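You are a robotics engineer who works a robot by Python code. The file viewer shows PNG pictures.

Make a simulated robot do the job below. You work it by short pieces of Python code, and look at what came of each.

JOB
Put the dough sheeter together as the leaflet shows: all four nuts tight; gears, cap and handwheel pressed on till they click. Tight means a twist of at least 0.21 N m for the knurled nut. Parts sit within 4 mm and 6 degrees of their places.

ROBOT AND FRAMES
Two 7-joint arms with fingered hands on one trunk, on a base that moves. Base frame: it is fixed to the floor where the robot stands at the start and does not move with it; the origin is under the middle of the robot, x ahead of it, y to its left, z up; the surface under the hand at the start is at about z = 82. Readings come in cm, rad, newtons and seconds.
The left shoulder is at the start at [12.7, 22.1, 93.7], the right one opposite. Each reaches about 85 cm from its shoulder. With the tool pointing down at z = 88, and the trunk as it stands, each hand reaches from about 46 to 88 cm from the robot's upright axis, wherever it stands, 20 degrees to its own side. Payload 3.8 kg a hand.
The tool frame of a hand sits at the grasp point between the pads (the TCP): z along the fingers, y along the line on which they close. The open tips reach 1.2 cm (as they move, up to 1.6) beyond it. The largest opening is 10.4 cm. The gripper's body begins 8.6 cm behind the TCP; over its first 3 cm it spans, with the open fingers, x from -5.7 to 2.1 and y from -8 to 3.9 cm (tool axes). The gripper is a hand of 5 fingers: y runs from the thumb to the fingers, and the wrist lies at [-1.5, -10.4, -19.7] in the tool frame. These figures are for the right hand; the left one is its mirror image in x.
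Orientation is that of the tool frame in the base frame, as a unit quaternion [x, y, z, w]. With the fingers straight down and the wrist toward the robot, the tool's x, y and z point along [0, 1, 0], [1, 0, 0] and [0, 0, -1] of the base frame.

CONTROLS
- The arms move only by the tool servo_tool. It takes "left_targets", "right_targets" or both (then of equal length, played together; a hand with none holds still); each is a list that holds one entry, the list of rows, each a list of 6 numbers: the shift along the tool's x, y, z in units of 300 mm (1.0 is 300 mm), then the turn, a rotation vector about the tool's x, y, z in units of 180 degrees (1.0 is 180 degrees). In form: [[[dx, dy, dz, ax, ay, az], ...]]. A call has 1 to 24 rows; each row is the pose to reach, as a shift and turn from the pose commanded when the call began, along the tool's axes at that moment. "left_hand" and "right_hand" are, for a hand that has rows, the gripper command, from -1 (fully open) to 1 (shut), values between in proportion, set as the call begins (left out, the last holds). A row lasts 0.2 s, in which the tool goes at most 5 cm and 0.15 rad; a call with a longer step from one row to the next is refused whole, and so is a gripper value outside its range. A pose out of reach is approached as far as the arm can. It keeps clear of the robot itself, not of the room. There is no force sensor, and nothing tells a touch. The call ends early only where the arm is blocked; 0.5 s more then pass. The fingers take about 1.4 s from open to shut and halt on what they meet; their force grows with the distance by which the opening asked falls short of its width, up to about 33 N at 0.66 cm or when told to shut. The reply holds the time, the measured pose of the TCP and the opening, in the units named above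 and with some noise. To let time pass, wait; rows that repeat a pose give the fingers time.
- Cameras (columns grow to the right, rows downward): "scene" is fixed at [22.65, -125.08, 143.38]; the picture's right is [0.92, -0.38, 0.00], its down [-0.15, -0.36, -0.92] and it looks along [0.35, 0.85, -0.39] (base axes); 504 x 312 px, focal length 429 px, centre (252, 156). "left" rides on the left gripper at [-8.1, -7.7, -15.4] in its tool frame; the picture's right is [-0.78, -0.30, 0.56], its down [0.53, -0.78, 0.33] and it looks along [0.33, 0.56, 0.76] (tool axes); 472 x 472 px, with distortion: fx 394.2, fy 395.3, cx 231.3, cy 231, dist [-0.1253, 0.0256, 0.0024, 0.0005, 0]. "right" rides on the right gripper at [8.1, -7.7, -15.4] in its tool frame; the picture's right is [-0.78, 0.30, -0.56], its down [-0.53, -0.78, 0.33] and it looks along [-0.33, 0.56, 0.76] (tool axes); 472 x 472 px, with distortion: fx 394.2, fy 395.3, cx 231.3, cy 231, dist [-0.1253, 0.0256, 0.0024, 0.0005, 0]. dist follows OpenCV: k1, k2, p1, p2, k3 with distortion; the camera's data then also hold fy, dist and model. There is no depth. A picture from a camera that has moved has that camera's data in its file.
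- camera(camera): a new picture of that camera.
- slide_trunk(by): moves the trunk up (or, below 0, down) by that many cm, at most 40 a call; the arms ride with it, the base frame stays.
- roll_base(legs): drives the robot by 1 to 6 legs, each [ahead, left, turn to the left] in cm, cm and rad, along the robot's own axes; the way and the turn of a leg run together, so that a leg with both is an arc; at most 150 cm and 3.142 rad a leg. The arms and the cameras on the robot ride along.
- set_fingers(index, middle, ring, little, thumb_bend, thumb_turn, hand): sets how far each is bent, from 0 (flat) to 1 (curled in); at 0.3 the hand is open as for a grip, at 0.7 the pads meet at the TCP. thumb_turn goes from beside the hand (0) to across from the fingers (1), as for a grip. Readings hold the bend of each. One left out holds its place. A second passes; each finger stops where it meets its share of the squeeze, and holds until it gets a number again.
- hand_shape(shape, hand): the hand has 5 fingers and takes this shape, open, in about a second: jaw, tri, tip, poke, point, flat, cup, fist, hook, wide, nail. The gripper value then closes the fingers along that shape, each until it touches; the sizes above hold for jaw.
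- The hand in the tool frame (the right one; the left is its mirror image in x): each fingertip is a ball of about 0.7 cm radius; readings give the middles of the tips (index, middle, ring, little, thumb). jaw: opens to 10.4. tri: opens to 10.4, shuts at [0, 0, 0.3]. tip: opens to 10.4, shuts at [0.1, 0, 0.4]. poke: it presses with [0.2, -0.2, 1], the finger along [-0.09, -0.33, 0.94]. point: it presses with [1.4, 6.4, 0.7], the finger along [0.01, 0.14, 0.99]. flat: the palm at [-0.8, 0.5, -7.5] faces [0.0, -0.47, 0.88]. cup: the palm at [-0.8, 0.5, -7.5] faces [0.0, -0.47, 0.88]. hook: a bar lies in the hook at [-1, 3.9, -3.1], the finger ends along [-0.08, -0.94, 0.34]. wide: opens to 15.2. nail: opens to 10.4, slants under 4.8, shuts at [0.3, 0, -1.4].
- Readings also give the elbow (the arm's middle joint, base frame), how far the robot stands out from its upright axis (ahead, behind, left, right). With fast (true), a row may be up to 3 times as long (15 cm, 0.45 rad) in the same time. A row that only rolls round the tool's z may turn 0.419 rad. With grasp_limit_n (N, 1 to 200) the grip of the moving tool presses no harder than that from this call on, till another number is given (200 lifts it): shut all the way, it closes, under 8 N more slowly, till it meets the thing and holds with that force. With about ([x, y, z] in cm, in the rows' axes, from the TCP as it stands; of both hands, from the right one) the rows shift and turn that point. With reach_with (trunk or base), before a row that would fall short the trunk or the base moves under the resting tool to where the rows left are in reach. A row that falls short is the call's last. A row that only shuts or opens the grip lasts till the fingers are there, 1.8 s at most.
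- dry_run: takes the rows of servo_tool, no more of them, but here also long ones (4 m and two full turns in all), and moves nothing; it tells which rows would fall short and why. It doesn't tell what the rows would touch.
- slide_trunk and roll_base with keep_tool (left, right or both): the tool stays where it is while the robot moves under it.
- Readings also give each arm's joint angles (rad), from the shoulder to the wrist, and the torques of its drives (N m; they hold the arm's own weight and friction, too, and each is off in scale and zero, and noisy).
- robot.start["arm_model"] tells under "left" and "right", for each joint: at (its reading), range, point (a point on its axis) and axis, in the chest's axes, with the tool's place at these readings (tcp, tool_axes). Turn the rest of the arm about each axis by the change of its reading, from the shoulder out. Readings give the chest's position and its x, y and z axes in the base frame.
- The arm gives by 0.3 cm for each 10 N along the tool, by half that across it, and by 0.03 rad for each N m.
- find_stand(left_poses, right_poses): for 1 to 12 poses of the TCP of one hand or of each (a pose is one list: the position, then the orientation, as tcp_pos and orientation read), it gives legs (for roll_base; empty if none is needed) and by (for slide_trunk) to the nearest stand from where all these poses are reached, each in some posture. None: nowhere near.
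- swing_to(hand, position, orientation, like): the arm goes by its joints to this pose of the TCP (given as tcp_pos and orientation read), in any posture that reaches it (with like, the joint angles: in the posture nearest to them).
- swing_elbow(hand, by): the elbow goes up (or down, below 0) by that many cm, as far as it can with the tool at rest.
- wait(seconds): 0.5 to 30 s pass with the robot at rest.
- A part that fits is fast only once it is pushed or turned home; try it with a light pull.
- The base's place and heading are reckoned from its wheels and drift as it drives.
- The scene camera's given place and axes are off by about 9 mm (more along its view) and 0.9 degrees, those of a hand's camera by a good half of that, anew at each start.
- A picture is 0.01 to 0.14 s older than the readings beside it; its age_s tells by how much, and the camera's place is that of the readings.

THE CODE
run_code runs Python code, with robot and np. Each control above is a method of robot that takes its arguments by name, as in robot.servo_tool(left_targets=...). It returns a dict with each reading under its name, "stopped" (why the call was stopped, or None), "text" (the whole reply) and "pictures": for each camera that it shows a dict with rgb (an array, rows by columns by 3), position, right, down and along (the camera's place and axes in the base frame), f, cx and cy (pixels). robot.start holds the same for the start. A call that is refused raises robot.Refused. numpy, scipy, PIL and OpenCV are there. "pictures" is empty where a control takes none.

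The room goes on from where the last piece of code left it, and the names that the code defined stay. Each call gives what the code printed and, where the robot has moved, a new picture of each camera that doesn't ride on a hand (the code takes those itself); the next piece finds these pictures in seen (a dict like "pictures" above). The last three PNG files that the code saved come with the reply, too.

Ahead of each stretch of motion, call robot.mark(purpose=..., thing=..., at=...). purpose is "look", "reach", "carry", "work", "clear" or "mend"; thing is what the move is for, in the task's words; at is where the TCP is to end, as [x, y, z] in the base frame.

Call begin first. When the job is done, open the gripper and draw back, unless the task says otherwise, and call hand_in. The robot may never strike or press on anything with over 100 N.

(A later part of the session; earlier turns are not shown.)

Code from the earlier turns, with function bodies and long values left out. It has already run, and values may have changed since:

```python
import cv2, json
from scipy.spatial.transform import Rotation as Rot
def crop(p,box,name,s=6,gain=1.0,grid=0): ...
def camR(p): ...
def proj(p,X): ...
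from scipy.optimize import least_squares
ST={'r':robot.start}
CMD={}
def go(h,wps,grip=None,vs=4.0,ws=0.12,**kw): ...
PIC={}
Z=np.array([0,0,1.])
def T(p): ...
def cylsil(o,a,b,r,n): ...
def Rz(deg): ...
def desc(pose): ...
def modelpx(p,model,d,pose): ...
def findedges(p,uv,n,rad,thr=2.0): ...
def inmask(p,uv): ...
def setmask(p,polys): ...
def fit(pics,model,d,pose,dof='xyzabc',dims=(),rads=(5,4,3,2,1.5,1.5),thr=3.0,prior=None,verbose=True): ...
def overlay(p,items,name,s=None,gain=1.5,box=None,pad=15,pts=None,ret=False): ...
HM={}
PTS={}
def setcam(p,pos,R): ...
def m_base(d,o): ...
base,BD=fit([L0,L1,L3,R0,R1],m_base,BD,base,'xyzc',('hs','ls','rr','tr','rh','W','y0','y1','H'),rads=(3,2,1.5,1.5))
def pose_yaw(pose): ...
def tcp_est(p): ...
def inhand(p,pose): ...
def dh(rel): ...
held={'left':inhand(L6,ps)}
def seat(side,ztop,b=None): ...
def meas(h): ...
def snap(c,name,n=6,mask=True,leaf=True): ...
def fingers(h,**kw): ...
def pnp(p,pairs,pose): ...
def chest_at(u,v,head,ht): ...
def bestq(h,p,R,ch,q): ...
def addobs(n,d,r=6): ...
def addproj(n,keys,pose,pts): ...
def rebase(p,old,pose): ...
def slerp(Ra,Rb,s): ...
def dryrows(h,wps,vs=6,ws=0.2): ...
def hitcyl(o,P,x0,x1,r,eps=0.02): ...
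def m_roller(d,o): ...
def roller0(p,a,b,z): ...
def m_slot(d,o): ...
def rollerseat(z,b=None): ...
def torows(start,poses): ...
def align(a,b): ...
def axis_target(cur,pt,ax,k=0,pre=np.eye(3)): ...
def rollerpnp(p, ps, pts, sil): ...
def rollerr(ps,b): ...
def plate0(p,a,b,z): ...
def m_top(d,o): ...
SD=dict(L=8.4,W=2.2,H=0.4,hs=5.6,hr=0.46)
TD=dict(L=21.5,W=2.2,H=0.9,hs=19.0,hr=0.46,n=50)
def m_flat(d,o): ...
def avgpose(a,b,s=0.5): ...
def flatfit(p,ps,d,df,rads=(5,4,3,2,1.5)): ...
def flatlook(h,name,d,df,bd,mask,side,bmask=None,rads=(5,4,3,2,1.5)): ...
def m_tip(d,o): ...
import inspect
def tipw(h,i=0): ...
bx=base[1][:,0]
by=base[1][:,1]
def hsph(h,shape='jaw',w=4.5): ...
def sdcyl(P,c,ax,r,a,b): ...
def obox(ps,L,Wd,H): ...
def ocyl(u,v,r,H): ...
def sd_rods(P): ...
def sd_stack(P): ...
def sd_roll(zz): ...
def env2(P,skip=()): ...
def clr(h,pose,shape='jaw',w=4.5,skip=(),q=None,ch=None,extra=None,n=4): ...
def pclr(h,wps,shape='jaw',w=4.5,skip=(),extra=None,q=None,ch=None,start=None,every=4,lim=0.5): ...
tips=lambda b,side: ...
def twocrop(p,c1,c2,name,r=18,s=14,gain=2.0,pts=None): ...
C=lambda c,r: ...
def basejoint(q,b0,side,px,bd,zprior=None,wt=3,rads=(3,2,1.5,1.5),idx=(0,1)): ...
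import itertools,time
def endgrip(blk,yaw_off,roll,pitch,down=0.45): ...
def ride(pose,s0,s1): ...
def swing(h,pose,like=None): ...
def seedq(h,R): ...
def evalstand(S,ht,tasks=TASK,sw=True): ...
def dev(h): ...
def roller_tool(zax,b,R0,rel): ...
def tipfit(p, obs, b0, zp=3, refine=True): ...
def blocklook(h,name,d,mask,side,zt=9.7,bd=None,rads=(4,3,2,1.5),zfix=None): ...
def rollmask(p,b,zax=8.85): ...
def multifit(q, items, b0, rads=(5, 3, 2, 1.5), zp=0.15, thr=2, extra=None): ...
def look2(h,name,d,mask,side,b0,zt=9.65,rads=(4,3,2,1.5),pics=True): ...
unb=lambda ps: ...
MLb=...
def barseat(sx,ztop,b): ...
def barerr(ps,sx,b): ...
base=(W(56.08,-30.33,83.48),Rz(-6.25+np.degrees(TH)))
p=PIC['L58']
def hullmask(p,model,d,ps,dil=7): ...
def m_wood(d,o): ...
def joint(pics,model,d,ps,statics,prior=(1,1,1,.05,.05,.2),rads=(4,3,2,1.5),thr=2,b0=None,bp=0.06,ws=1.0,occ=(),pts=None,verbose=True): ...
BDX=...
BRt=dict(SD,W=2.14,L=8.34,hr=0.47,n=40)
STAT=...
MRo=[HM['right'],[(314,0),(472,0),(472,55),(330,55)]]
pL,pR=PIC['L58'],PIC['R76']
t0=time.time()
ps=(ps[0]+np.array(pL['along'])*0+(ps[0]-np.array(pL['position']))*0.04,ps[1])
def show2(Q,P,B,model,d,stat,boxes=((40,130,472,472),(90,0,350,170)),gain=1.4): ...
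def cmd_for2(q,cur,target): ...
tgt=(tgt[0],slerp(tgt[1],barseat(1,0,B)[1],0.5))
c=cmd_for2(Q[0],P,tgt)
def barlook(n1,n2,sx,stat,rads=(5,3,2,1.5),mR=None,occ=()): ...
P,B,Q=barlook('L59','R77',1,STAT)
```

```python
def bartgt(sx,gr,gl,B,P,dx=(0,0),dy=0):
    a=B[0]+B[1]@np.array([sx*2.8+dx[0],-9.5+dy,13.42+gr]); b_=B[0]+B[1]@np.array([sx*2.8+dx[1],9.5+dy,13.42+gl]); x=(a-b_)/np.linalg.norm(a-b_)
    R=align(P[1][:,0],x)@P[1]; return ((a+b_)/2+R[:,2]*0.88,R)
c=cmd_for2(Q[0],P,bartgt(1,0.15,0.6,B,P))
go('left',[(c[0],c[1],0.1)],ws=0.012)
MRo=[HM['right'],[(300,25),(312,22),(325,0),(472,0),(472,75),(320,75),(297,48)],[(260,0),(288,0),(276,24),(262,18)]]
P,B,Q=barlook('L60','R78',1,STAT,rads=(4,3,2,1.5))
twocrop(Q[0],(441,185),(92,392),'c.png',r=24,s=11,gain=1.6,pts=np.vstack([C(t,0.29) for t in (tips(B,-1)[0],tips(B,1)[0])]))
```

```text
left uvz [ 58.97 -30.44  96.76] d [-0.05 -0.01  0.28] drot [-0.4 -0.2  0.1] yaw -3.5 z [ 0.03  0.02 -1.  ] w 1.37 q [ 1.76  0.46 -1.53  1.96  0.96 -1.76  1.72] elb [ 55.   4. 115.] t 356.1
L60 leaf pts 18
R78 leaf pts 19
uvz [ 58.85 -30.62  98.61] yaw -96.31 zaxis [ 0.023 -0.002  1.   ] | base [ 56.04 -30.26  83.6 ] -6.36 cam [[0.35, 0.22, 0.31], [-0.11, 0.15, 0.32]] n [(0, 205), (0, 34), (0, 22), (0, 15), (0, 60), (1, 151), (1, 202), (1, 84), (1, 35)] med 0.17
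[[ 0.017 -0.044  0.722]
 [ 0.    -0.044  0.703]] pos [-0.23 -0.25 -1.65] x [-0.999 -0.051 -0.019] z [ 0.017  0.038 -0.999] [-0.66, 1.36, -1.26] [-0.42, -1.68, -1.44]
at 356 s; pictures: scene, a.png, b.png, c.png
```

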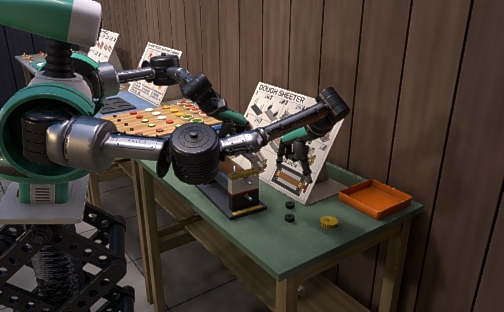

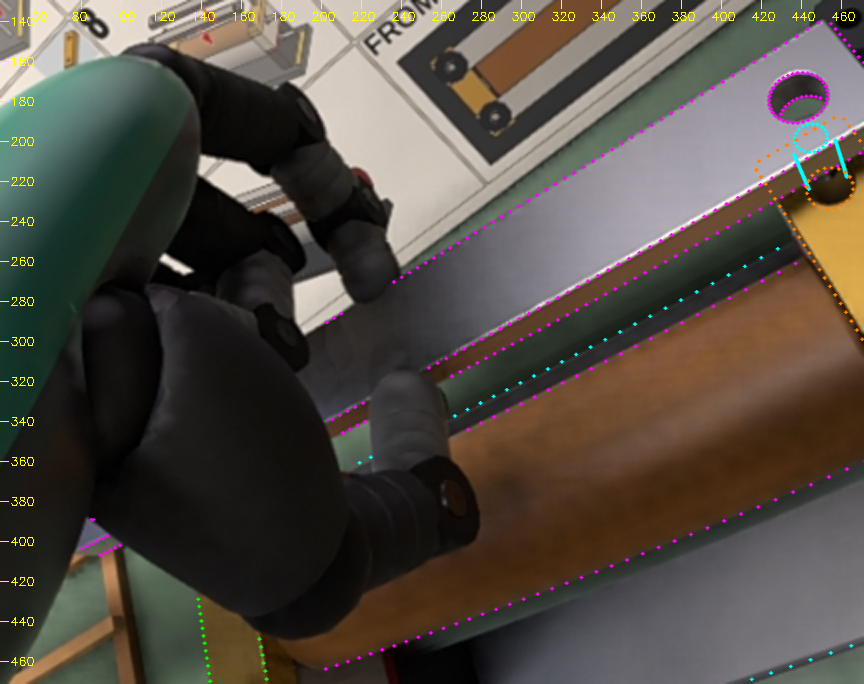

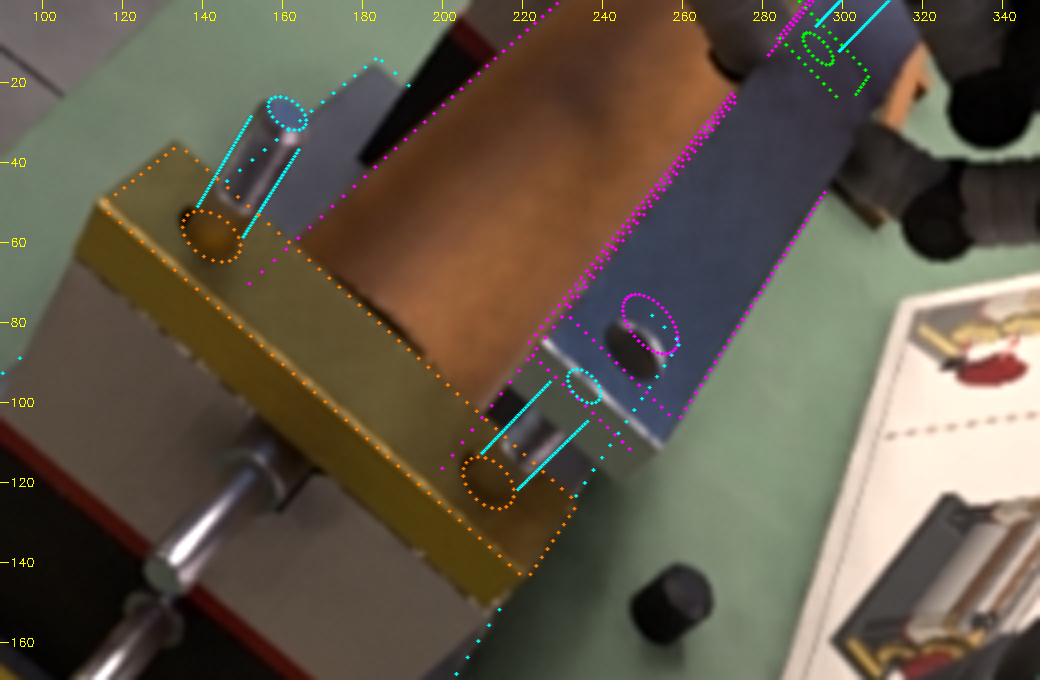

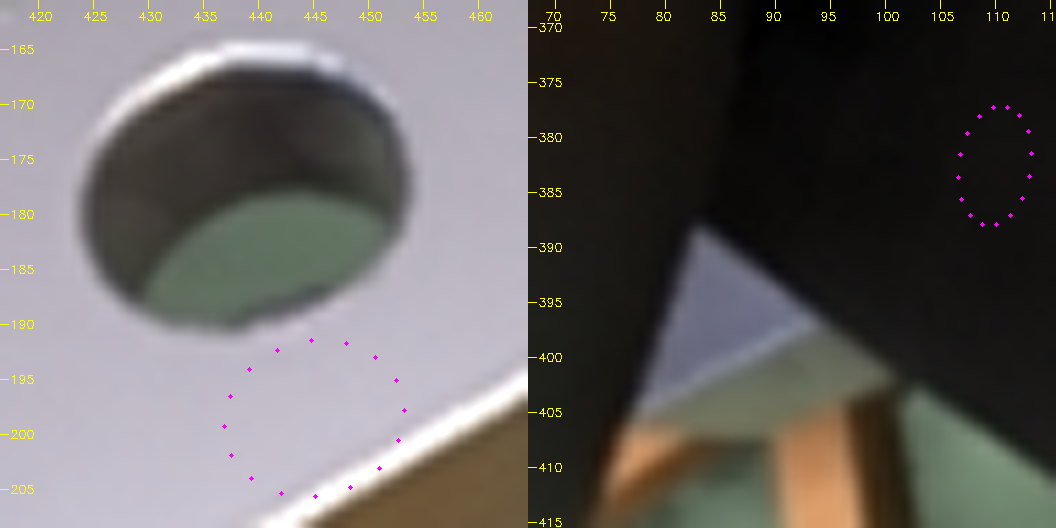

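```python
crop(PIC['R78'],(205,65,270,130),'a.png',14,1.8,grid=5); crop(PIC['R76'],(140,10,250,130),'b.png',9,1.8,grid=5); crop(PIC['L60'],(410,130,472,260),'c.png',8,1.5,grid=5)
```

```text
at 356 s; pictures: a.png, b.png, c.png
```

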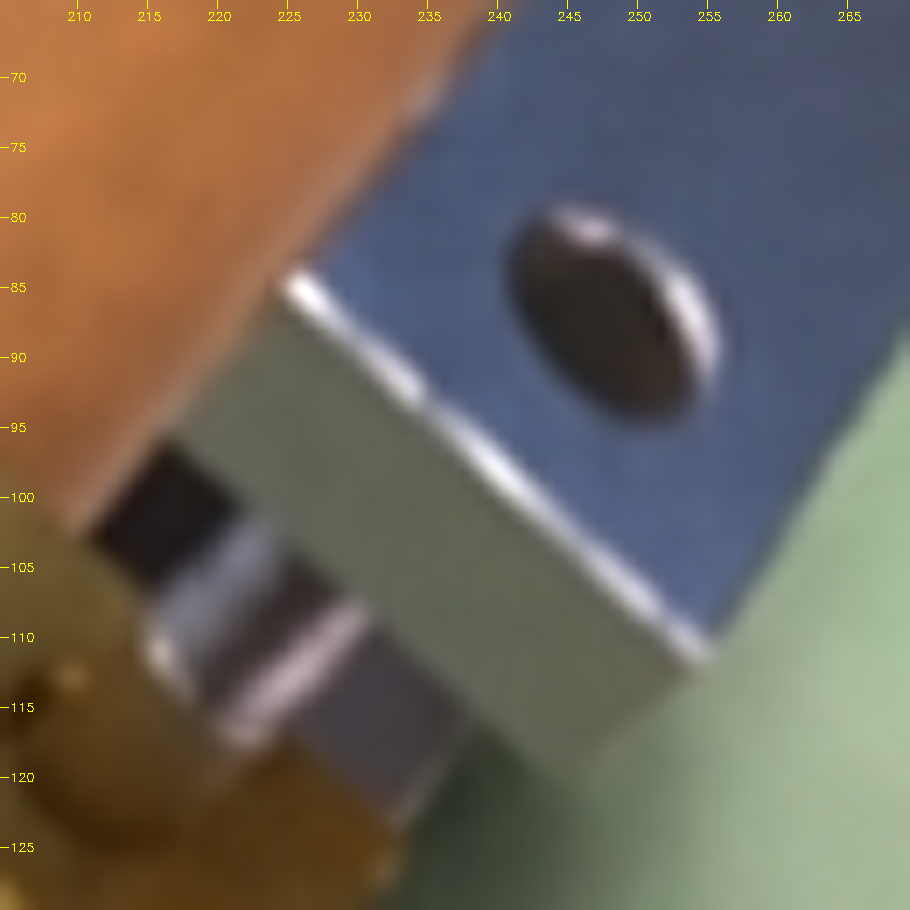

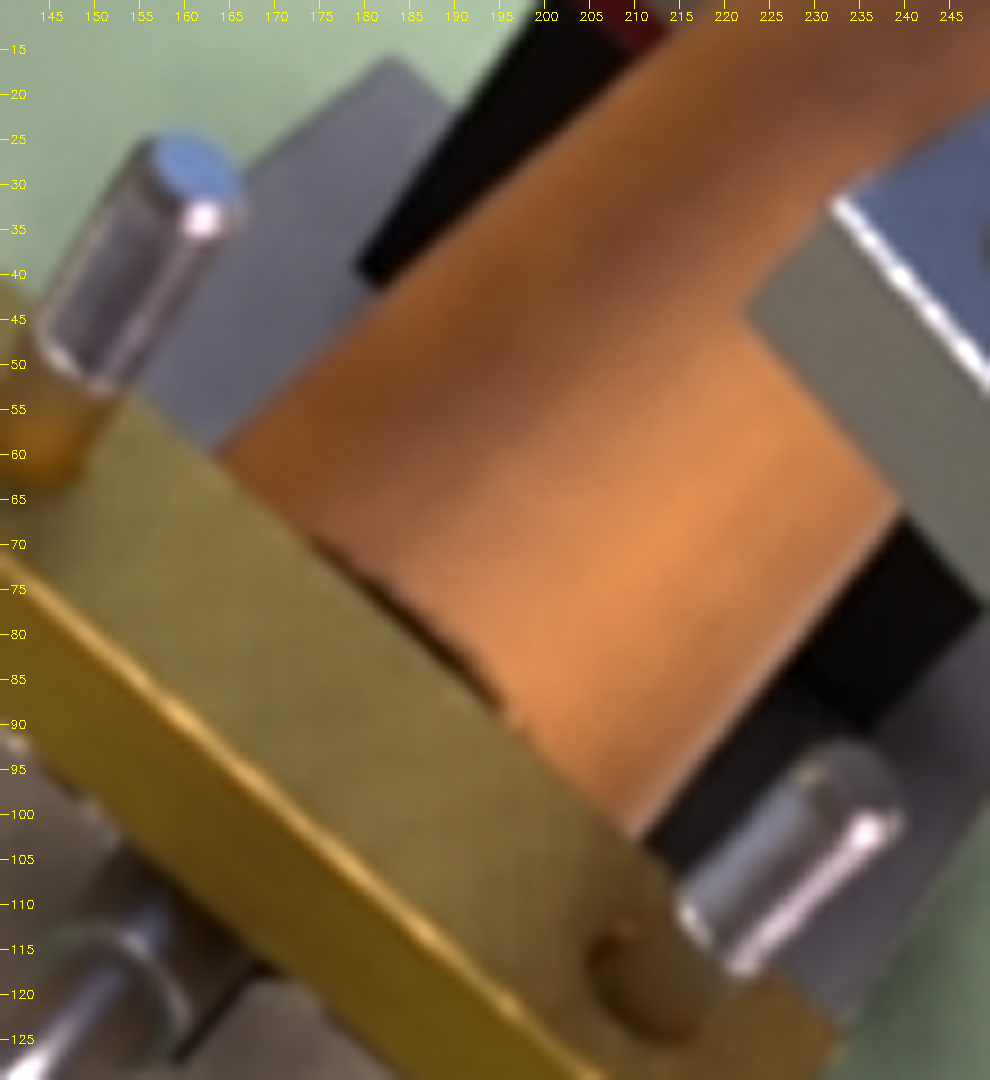

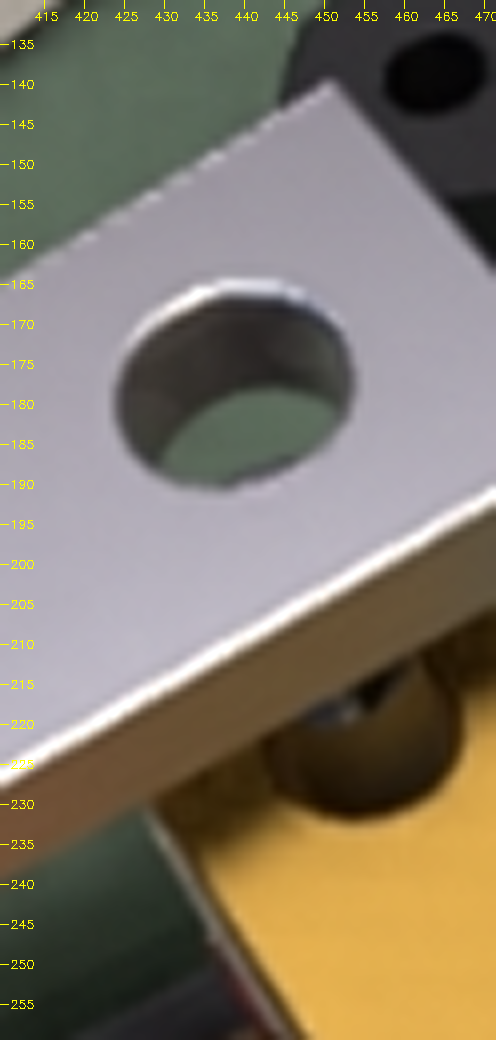

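```python
BDX['plate']=False
TIPR=[(1,'b',(-2.8,-9.5,13.42),(161.3,27.8),6),(1,'b',(2.8,-9.5,13.42),(234.8,95.8),6)]
pts=TIPR+[(1,'p',(9.5,0,0),(248.1,87.1),6),(1,'p',(10.7,-1.1,0),(225.3,84.3),3),(1,'p',(10.7,1.1,0),(255.3,111.3),3),(0,'p',(9.5,0,0),(438.8,177.5),6),(0,'p',(10.7,1.1,0),(451,139),2),(0,'b',(2.8,-9.5,10.75),(454.7,221.5),2),(0,'b',(2.8,-9.5,13.42),(446,194.5),2)]
pL,pR=PIC['L60'],PIC['R78']
P0=(P[0]-Z*0.2,P[1]@Rot.from_rotvec([0,0.02,0]).as_matrix())
P,B,Q=joint([pL,pR],m_flat,TD,P0,STAT,rads=(6,4,3,2,1.5),ws=0.6,pts=pts); print(barerr(P,1,B),dh(inhand(Q[0],P)))
print([ (proj(Q[i],(P if fr=='p' else B)[0]+(P if fr=='p' else B)[1]@np.array(X,float))-uv).round(1).tolist() for i,fr,X,uv,w in pts])
show2(Q,P,B,m_flat,TD,STAT)
```

```text
uvz [ 58.81 -30.76  98.5 ] yaw -95.34 zaxis [ 0.002 -0.042  0.999] | base [ 56.04 -30.38  83.58] -6.28 cam [[0.3, -0.03, 0.02], [-0.09, 0.09, 0.27]] n [(0, 206), (0, 2), (0, 22), (0, 14), (0, 60), (1, 195), (1, 114), (1, 88), (1, 32)] med 0.19
[[ 0.139 -0.029  0.221]
 [-0.172 -0.048  1.008]] pos [-0.27 -0.27 -1.7 ] x [-0.999 -0.037  0.014] z [-0.015  0.026 -1.   ]
[[-0.0, -0.0], [0.7, 0.6], [-0.0, 0.6], [-0.3, 1.0], [-0.5, 1.8], [-0.0, 1.1], [1.0, -0.0], [0.1, -0.3], [-1.5, 1.0]]
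at 356 s; pictures: a.png, b.png
```

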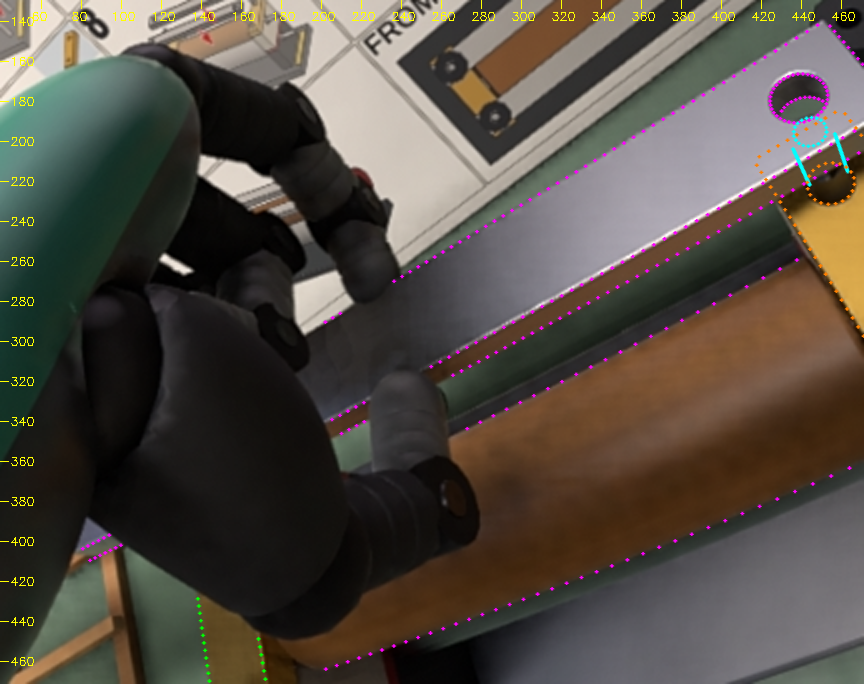

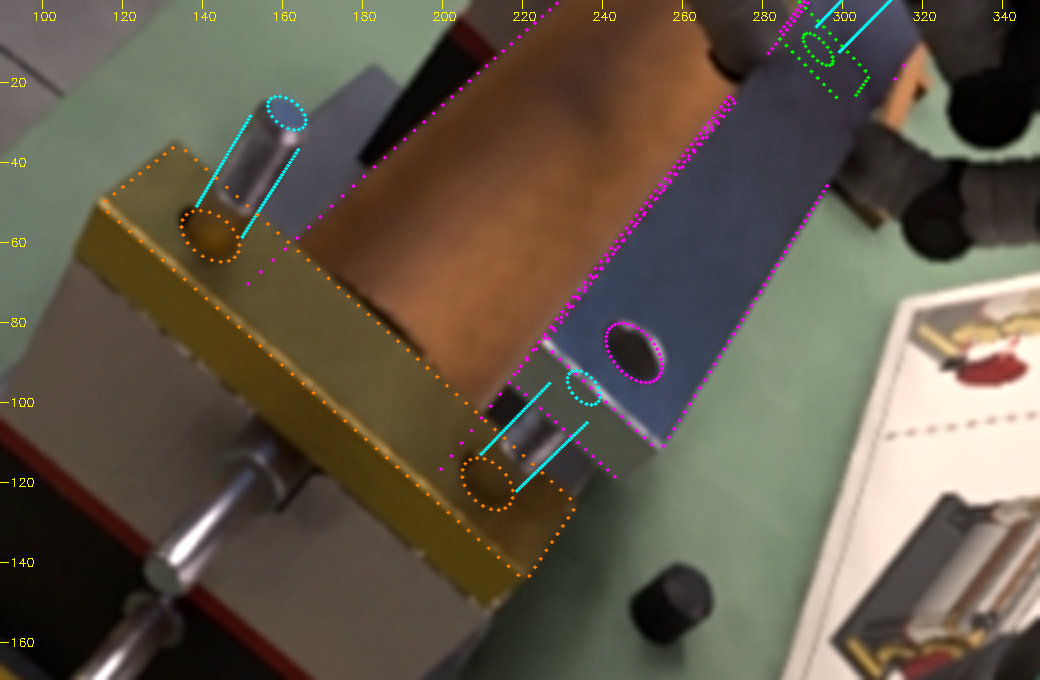

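```python
held['left']=inhand(Q[0],P)
c=cmd_for2(Q[0],P,bartgt(1,0.2,0.98,B,P))
go('left',[(c[0],c[1],0.1),(c[0]-Z*0.65,c[1],0.16)],ws=0.008)
pL=snap('left','L61',mask=False); setmask(pL,MLb); pR=snap('right','R79',mask=False); setmask(pR,MRo)
crop(pR,(205,65,270,130),'a.png',14,1.8,grid=5); crop(pL,(410,130,472,260),'b.png',8,1.5,grid=5); print(ST['r']['left_fingertips'])
```

```text
left uvz [ 58.94 -30.41  95.96] d [-0.11 -0.01  0.15] drot [-0.  -0.2  0.1] yaw -4.4 z [ 0.03  0.02 -1.  ] w 1.38 q [ 1.75  0.47 -1.54  1.96  0.94 -1.74  1.71] elb [ 54.   4. 114.] t 358.0
L61 leaf pts 17
R79 leaf pts 19
[[-0.66, 1.36, -1.26], [0.87, -0.26, -5.87], [2.49, -0.35, -6.51], [3.72, -0.68, -6.98], [-0.42, -1.68, -1.44]]
at 358 s; pictures: scene, a.png, b.png
```

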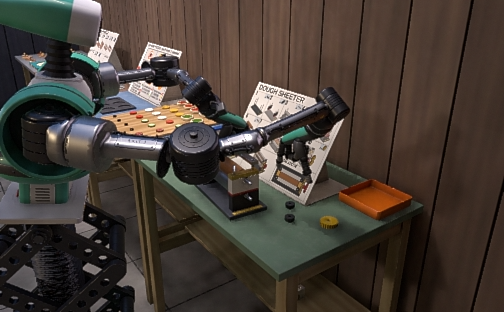

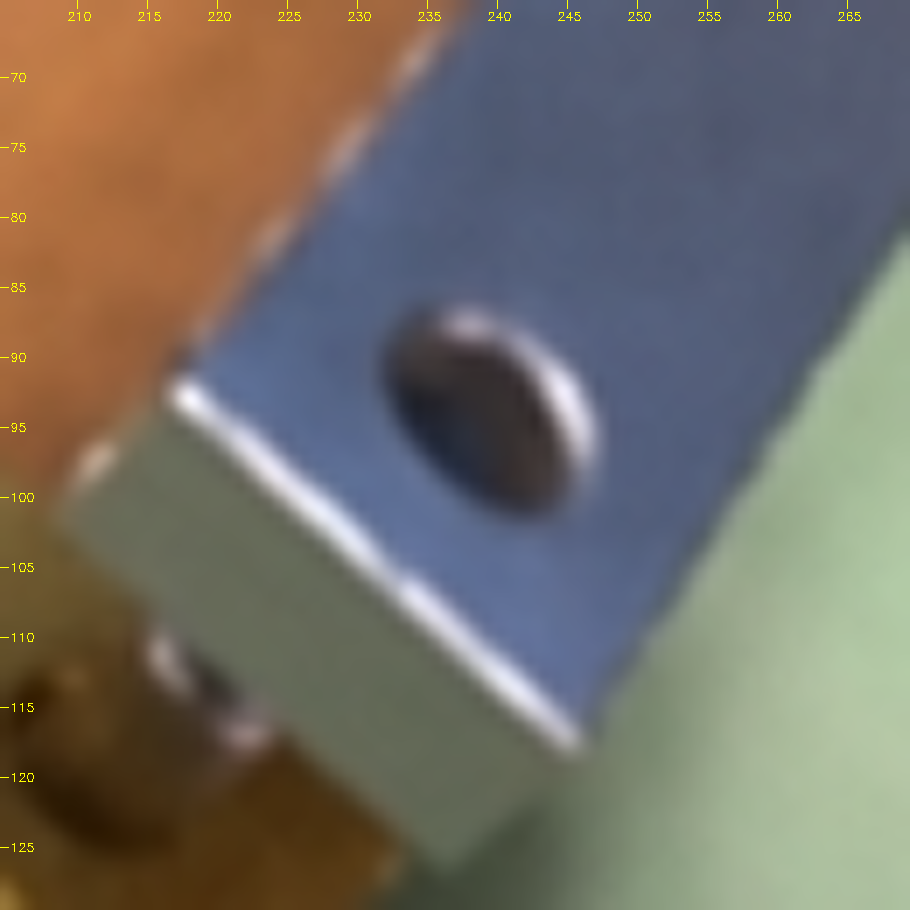

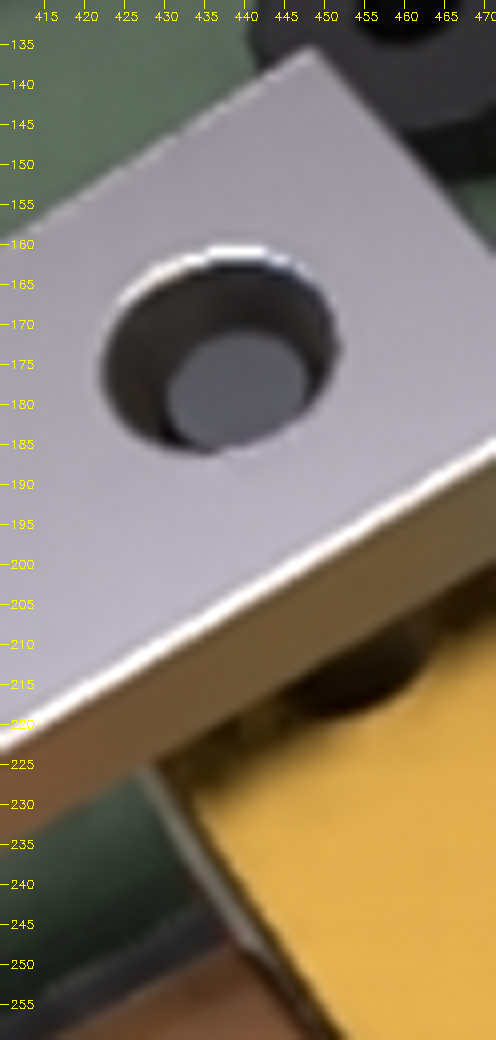

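```python
pts=TIPR+[(1,'p',(9.5,0,0),(239.3,94),6),(1,'p',(10.7,-1.1,0),(217.3,92.3),3),(1,'p',(10.7,1.1,0),(246,118),3),(0,'p',(9.5,0,0),(437,173),6),(0,'p',(10.7,1.1,0),(448.7,135),2),(0,'b',(2.8,-9.5,13.42),(439,178.3),6)]
t,R=tcp_est(pL); P0=(t+R@held['left'][0],R@held['left'][1])
P,B,Q=joint([pL,pR],m_flat,TD,P0,STAT,rads=(6,4,3,2,1.5),ws=0.6,pts=pts); print(barerr(P,1,B),dh(inhand(Q[0],P)))
print([ (proj(Q[i],(P if fr=='p' else B)[0]+(P if fr=='p' else B)[1]@np.array(X,float))-uv).round(1).tolist() for i,fr,X,uv,w in pts])
show2(Q,P,B,m_flat,TD,STAT)
overlay(Q[0],[(m_flat,TD,P),(m_top,BRt,seat(1,10.75,B))],'c.png',gain=2,box=(60,370,200,472),s=7)
```

```text
uvz [ 58.74 -30.71  97.58] yaw -95.58 zaxis [-0.003 -0.031  1.   ] | base [ 56.05 -30.39  83.57] -6.39 cam [[0.11, -0.19, -0.11], [-0.16, 0.12, 0.18]] n [(0, 207), (0, 16), (0, 16), (0, 62), (1, 222), (1, 89), (1, 77), (1, 29)] med 0.19
[[ 0.043  0.017 -0.585]
 [-0.224  0.006  0.001]] pos [-0.29 -0.27 -1.68] x [-1.    -0.027 -0.006] z [ 0.005  0.026 -1.   ]
[[0.0, -0.0], [0.9, 1.0], [-0.1, 0.5], [-1.0, 0.1], [-0.4, 1.3], [-0.0, 1.1], [1.0, -1.0], [-0.0, 0.5]]
at 358 s; pictures: a.png, b.png, c.png
```

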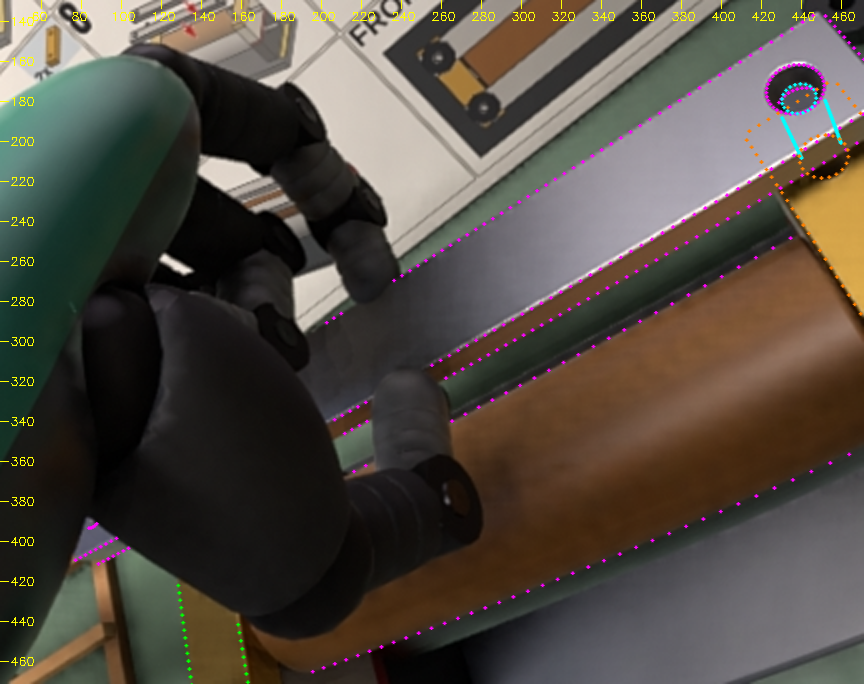

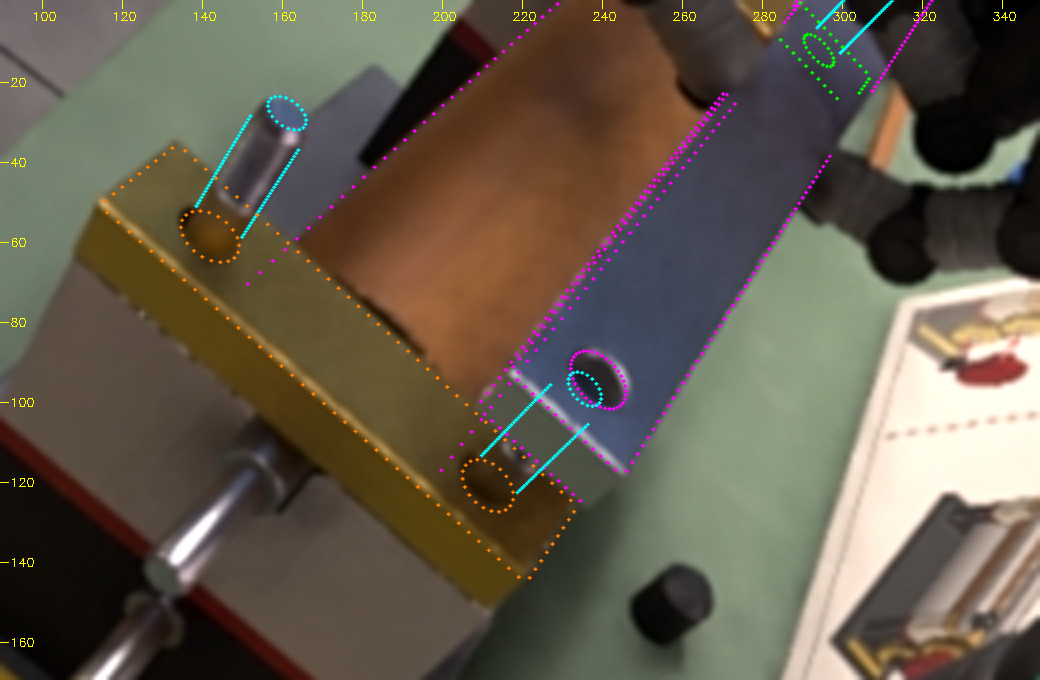

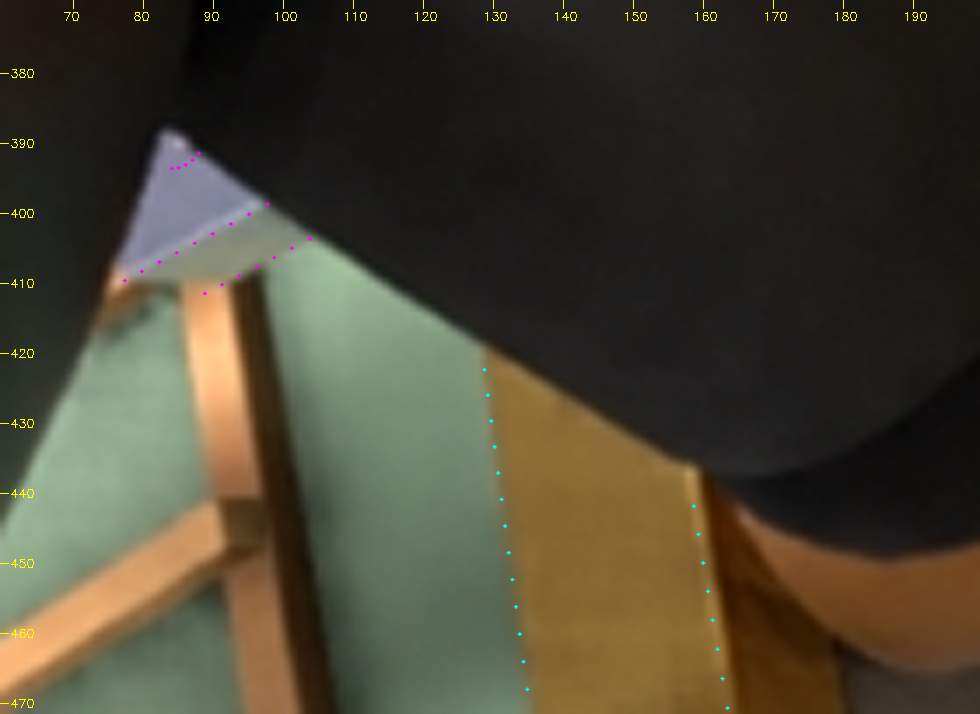

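```python
held['left']=inhand(Q[0],P)
c1=cmd_for2(Q[0],P,bartgt(1,-0.55,0.05,B,P)); c2=cmd_for2(Q[0],P,bartgt(1,-0.9,-0.9,B,P))
go('left',[(c1[0],c1[1],0.1),(c2[0],c2[1],0.16)],ws=0.008)
pL=snap('left','L62',mask=False); setmask(pL,MLb); pR=snap('right','R80',mask=False); setmask(pR,MRo)
crop(pR,(195,75,260,140),'a.png',14,1.8,grid=5); crop(pL,(410,130,472,260),'b.png',8,1.5,grid=5); crop(pL,(60,370,160,450),'c.png',9,2,grid=5); print(ST['r']['left_fingertips'])
```

```text
left uvz [ 58.97 -30.35  95.43] d [-0.17  0.11  0.24] drot [-0.2 -0.3 -0. ] yaw -5.2 z [ 0.03 -0.01 -1.  ] w 1.38 q [ 1.73  0.49 -1.54  1.98  0.92 -1.7   1.71] elb [ 55.   5. 114.] t 359.7
L62 leaf pts 16
R80 leaf pts 18
[[-0.66, 1.36, -1.26], [0.87, -0.26, -5.87], [2.49, -0.35, -6.51], [3.72, -0.68, -6.98], [-0.54, -1.71, -1.37]]
at 360 s; pictures: scene, a.png, b.png, c.png
```

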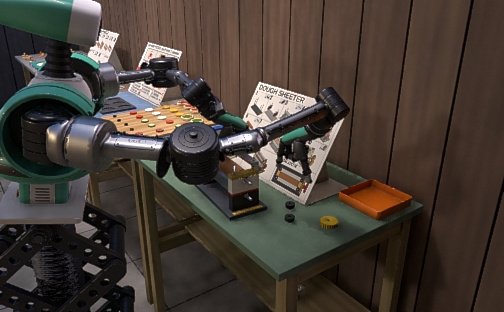

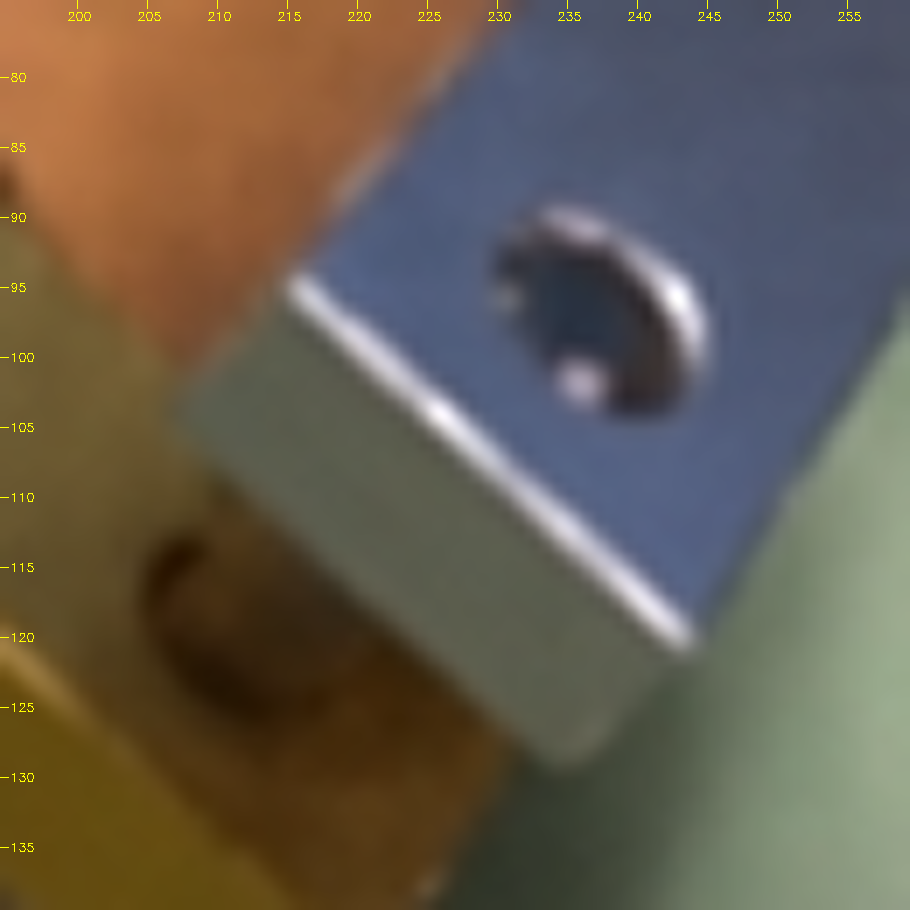

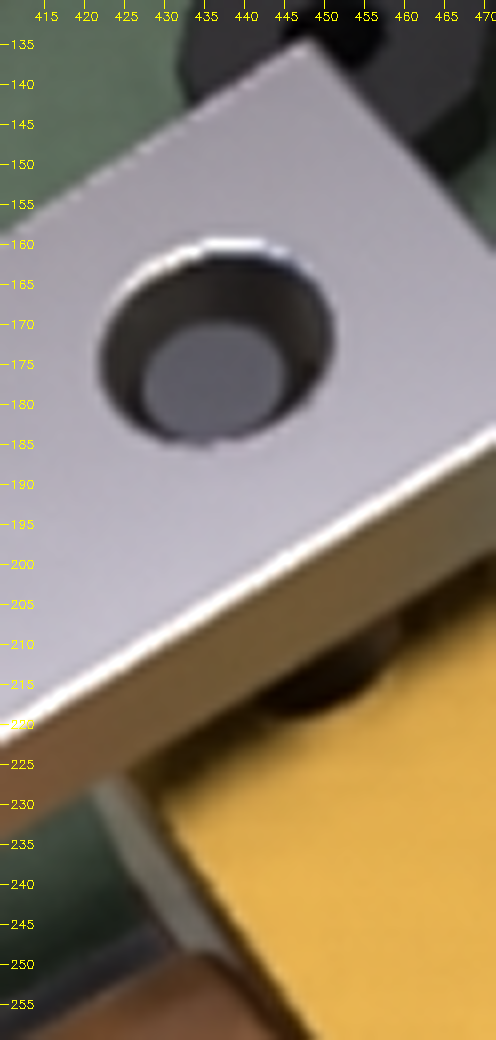

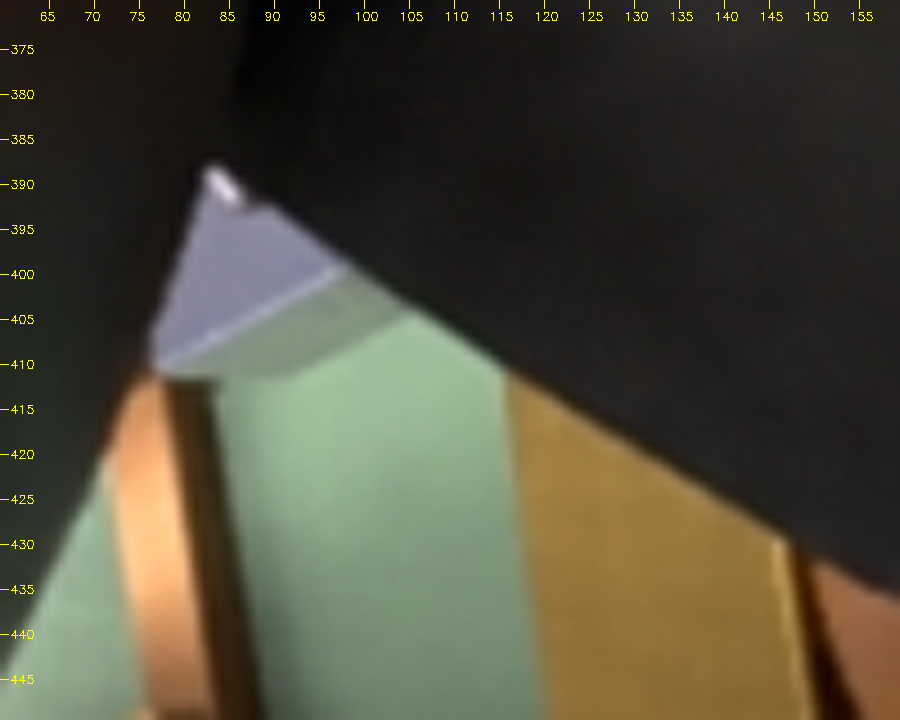

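```python
def barfit(pL,pR,sx,hR,hL,tipL=None,stat=None,occ=(),extra=()):
    pts=TIPR+[(1,'p',(9.5,0,0),hR,6),(0,'p',(9.5,0,0),hL,6)]+([(0,'b',(sx*2.8,-9.5,13.42),tipL,6)] if tipL else [])+list(extra)
    t,R=tcp_est(pL); P0=(t+R@held['left'][0],R@held['left'][1])
    P,B,Q=joint([pL,pR],m_flat,TD,P0,stat or STAT,rads=(6,4,3,2,1.5),ws=0.6,pts=pts,occ=occ); held['left']=inhand(Q[0],P); print(barerr(P,sx,B),dh(held['left']))
    print([ (proj(Q[i],(P if fr=='p' else B)[0]+(P if fr=='p' else B)[1]@np.array(X,float))-uv).round(1).tolist() for i,fr,X,uv,w in pts])
    show2(Q,P,B,m_flat,TD,stat or STAT); return P,B,Q
P,B,Q=barfit(pL,pR,1,(237.2,96.8),(436.5,172),(436.2,177),extra=[(0,'p',(-10.7,-1.1,0),(77,410),2)])
```

```text
uvz [ 58.81 -30.99  96.96] yaw -96.12 zaxis [0.004 0.012 1.   ] | base [ 55.98 -30.59  83.56] -6.16 cam [[0.27, -0.71, -0.28], [-0.12, -0.1, 0.07]] n [(0, 208), (0, 19), (0, 16), (0, 52), (1, 192), (1, 81), (1, 76), (1, 30)] med 0.20
[[ 0.06  -0.108 -0.789]
 [ 0.047 -0.11  -1.022]] pos [-0.29 -0.23 -1.56] x [-0.999 -0.029 -0.024] z [ 0.023  0.032 -0.999]
[[-0.0, 0.4], [1.1, 1.4], [-0.2, 1.1], [0.0, 1.0], [-0.8, -0.0], [1.0, 1.5]]
at 360 s; pictures: a.png, b.png
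```

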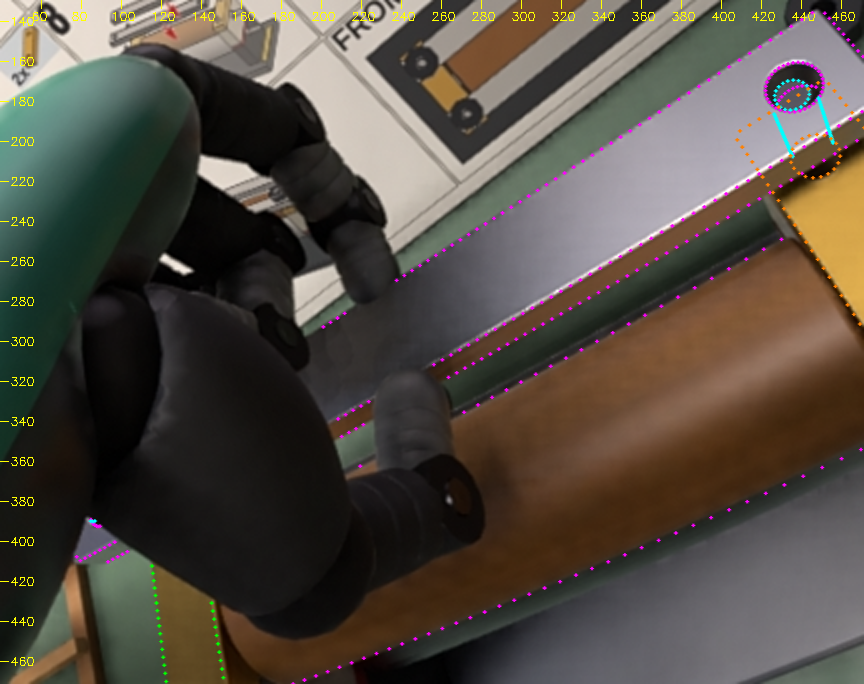

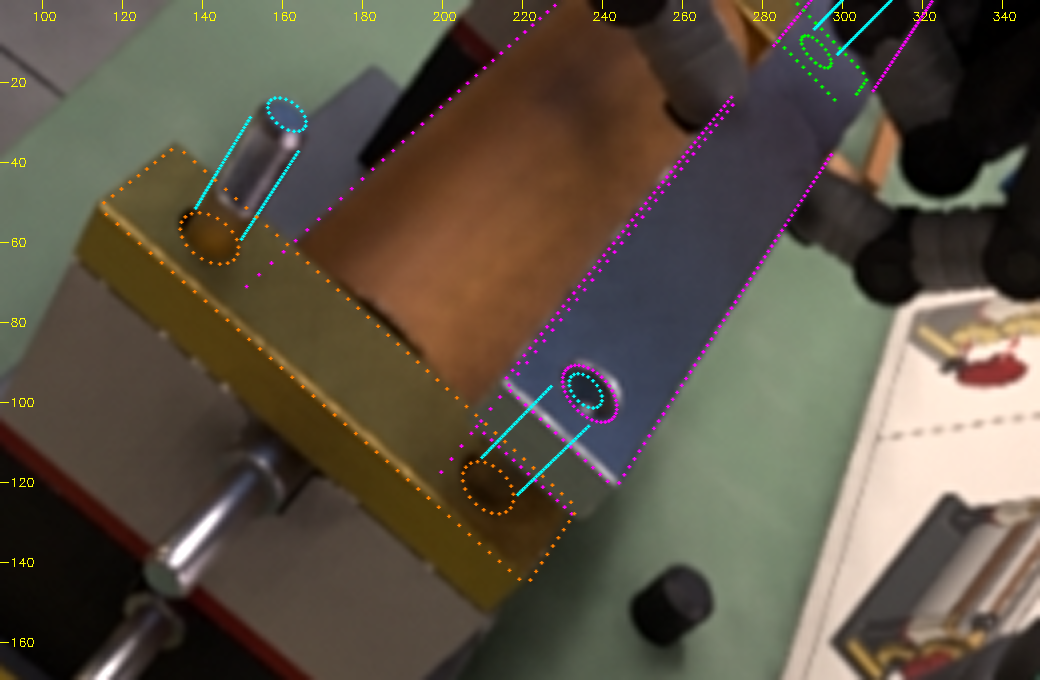

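```python
p0,R0=CMD['left']; d=-bx*0.07+by*0.06; d0=dev('left')
go('left',[(p0+d-Z*0.1,R0,0.15),(p0+d-Z*1.35,R0,0.25)]); print((dev('left')-d0).round(2))
pL=snap('left','L63',mask=False); setmask(pL,MLb); pR=snap('right','R81',mask=False); setmask(pR,MRo)
crop(pR,(185,75,260,150),'a.png',12,1.8,grid=5); crop(pL,(410,130,472,260),'b.png',8,1.5,grid=5); crop(pL,(60,370,160,450),'c.png',9,2,grid=5); print(ST['r']['left_fingertips'])
```

```text
left uvz [ 59.06 -30.32  94.7 ] d [-0.01  0.07  0.86] drot [-0.5 -0.4  0.1] yaw -5.1 z [ 0.03 -0.02 -1.  ] w 1.54 q [ 1.72  0.5  -1.57  1.99  0.9  -1.68  1.73] elb [ 54.   5. 114.] t 361.4
[ 0.16 -0.04  0.62]
L63 leaf pts 17
R81 leaf pts 18
[[-0.57, 1.53, -1.24], [0.87, -0.26, -5.87], [2.49, -0.35, -6.51], [3.72, -0.68, -6.98], [-0.47, -1.71, -1.58]]
at 361 s; pictures: scene, a.png, b.png, c.png
```

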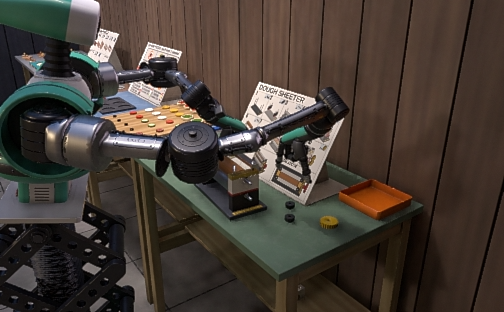

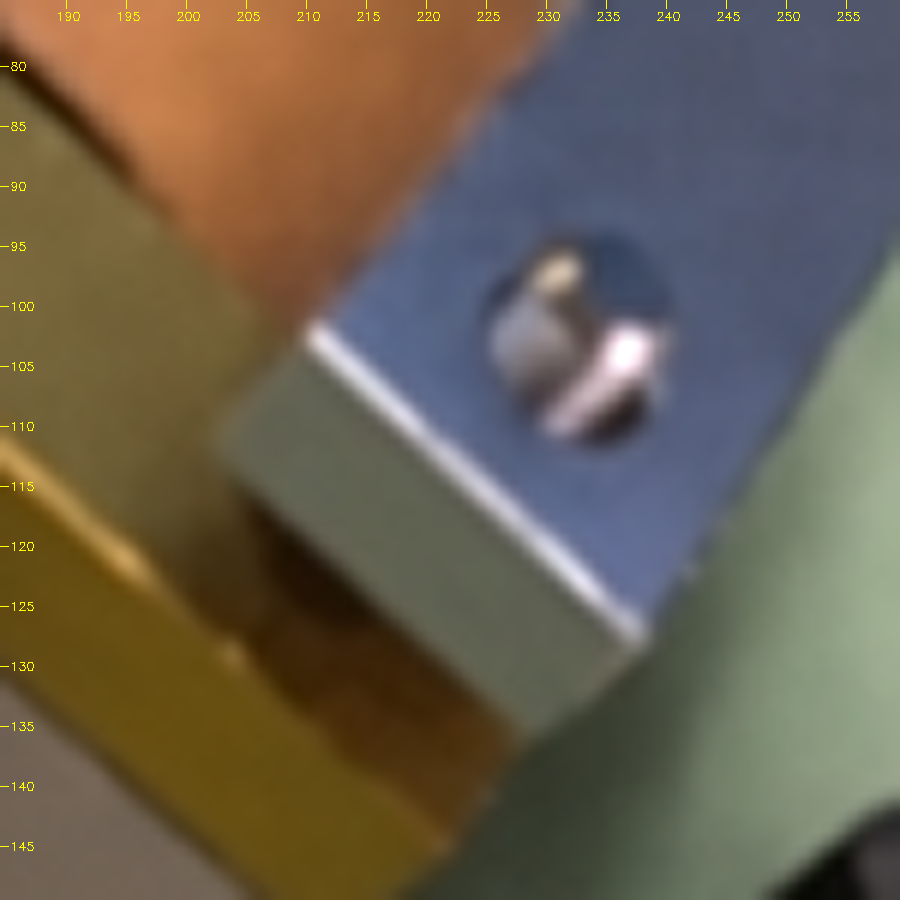

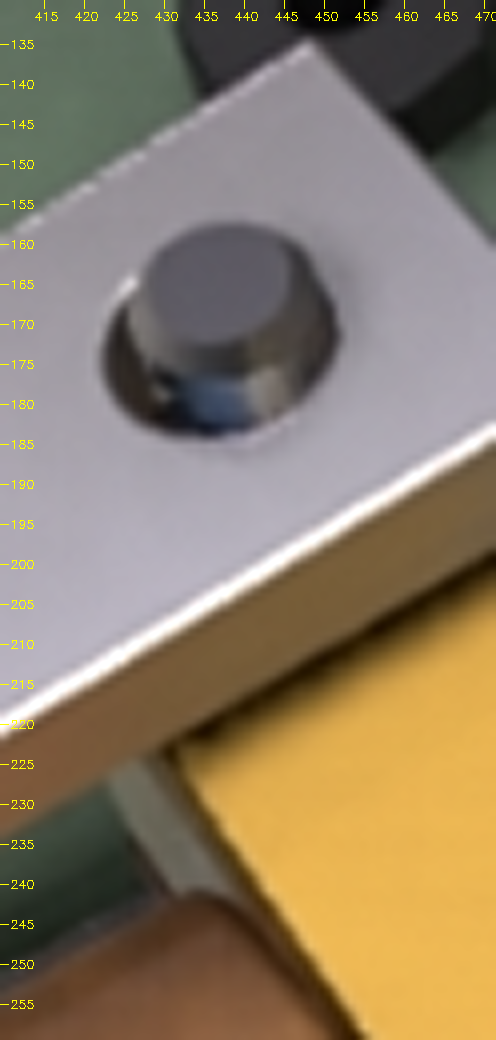

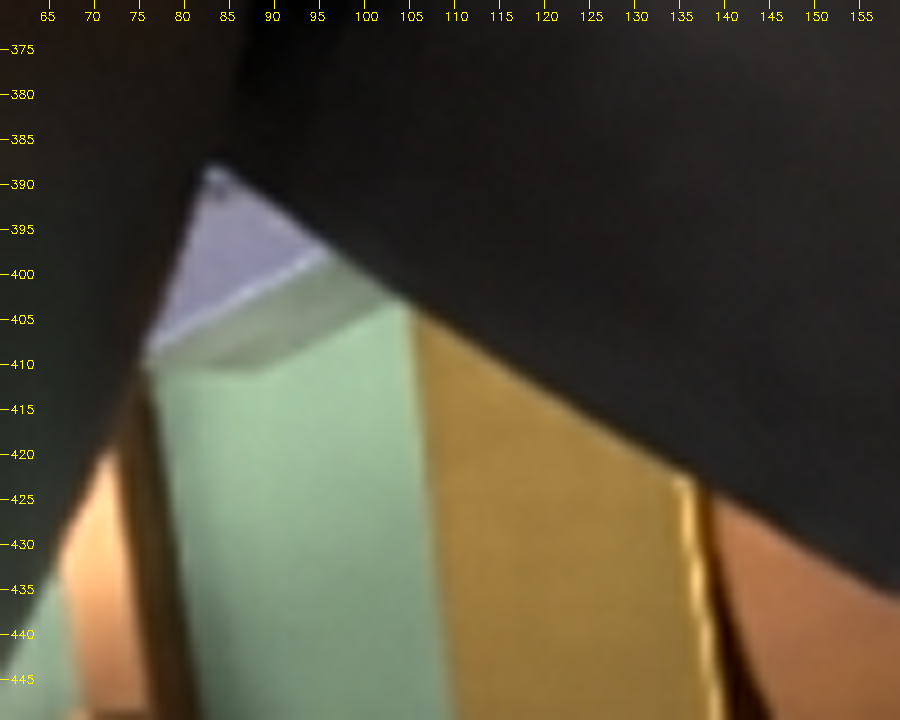

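```python
p0,R0=CMD['left']; d=-bx*0.07-by*0.15
go('left',[(p0+d*0.5+Z*0.35,R0,0.4),(p0+d+Z*0.3,R0,0.1),(p0+d+Z*0.25,R0,0.1)]); print((dev('left')-d0).round(2))
pL=snap('left','L64',mask=False); setmask(pL,MLb); pR=snap('right','R82',mask=False); setmask(pR,MRo)
crop(pR,(185,75,260,150),'a.png',12,1.8,grid=5); crop(pL,(410,130,472,260),'b.png',8,1.5,grid=5); crop(pL,(60,370,160,450),'c.png',9,2,grid=5); print(ST['r']['left_fingertips'])
```

```text
left uvz [ 59.06 -30.34  94.72] d [0.07 0.19 0.63] drot [-0.3 -0.3  0.2] yaw -5.1 z [ 0.03 -0.01 -1.  ] w 1.53 q [ 1.72  0.5  -1.57  1.98  0.91 -1.69  1.73] elb [ 55.   5. 114.] t 362.2
[0.24 0.08 0.39]
L64 leaf pts 17
R82 leaf pts 18
[[-0.57, 1.53, -1.24], [0.87, -0.26, -5.87], [2.49, -0.35, -6.51], [3.72, -0.68, -6.98], [-0.51, -1.74, -1.52]]
at 362 s; pictures: scene, a.png, b.png, c.png
```

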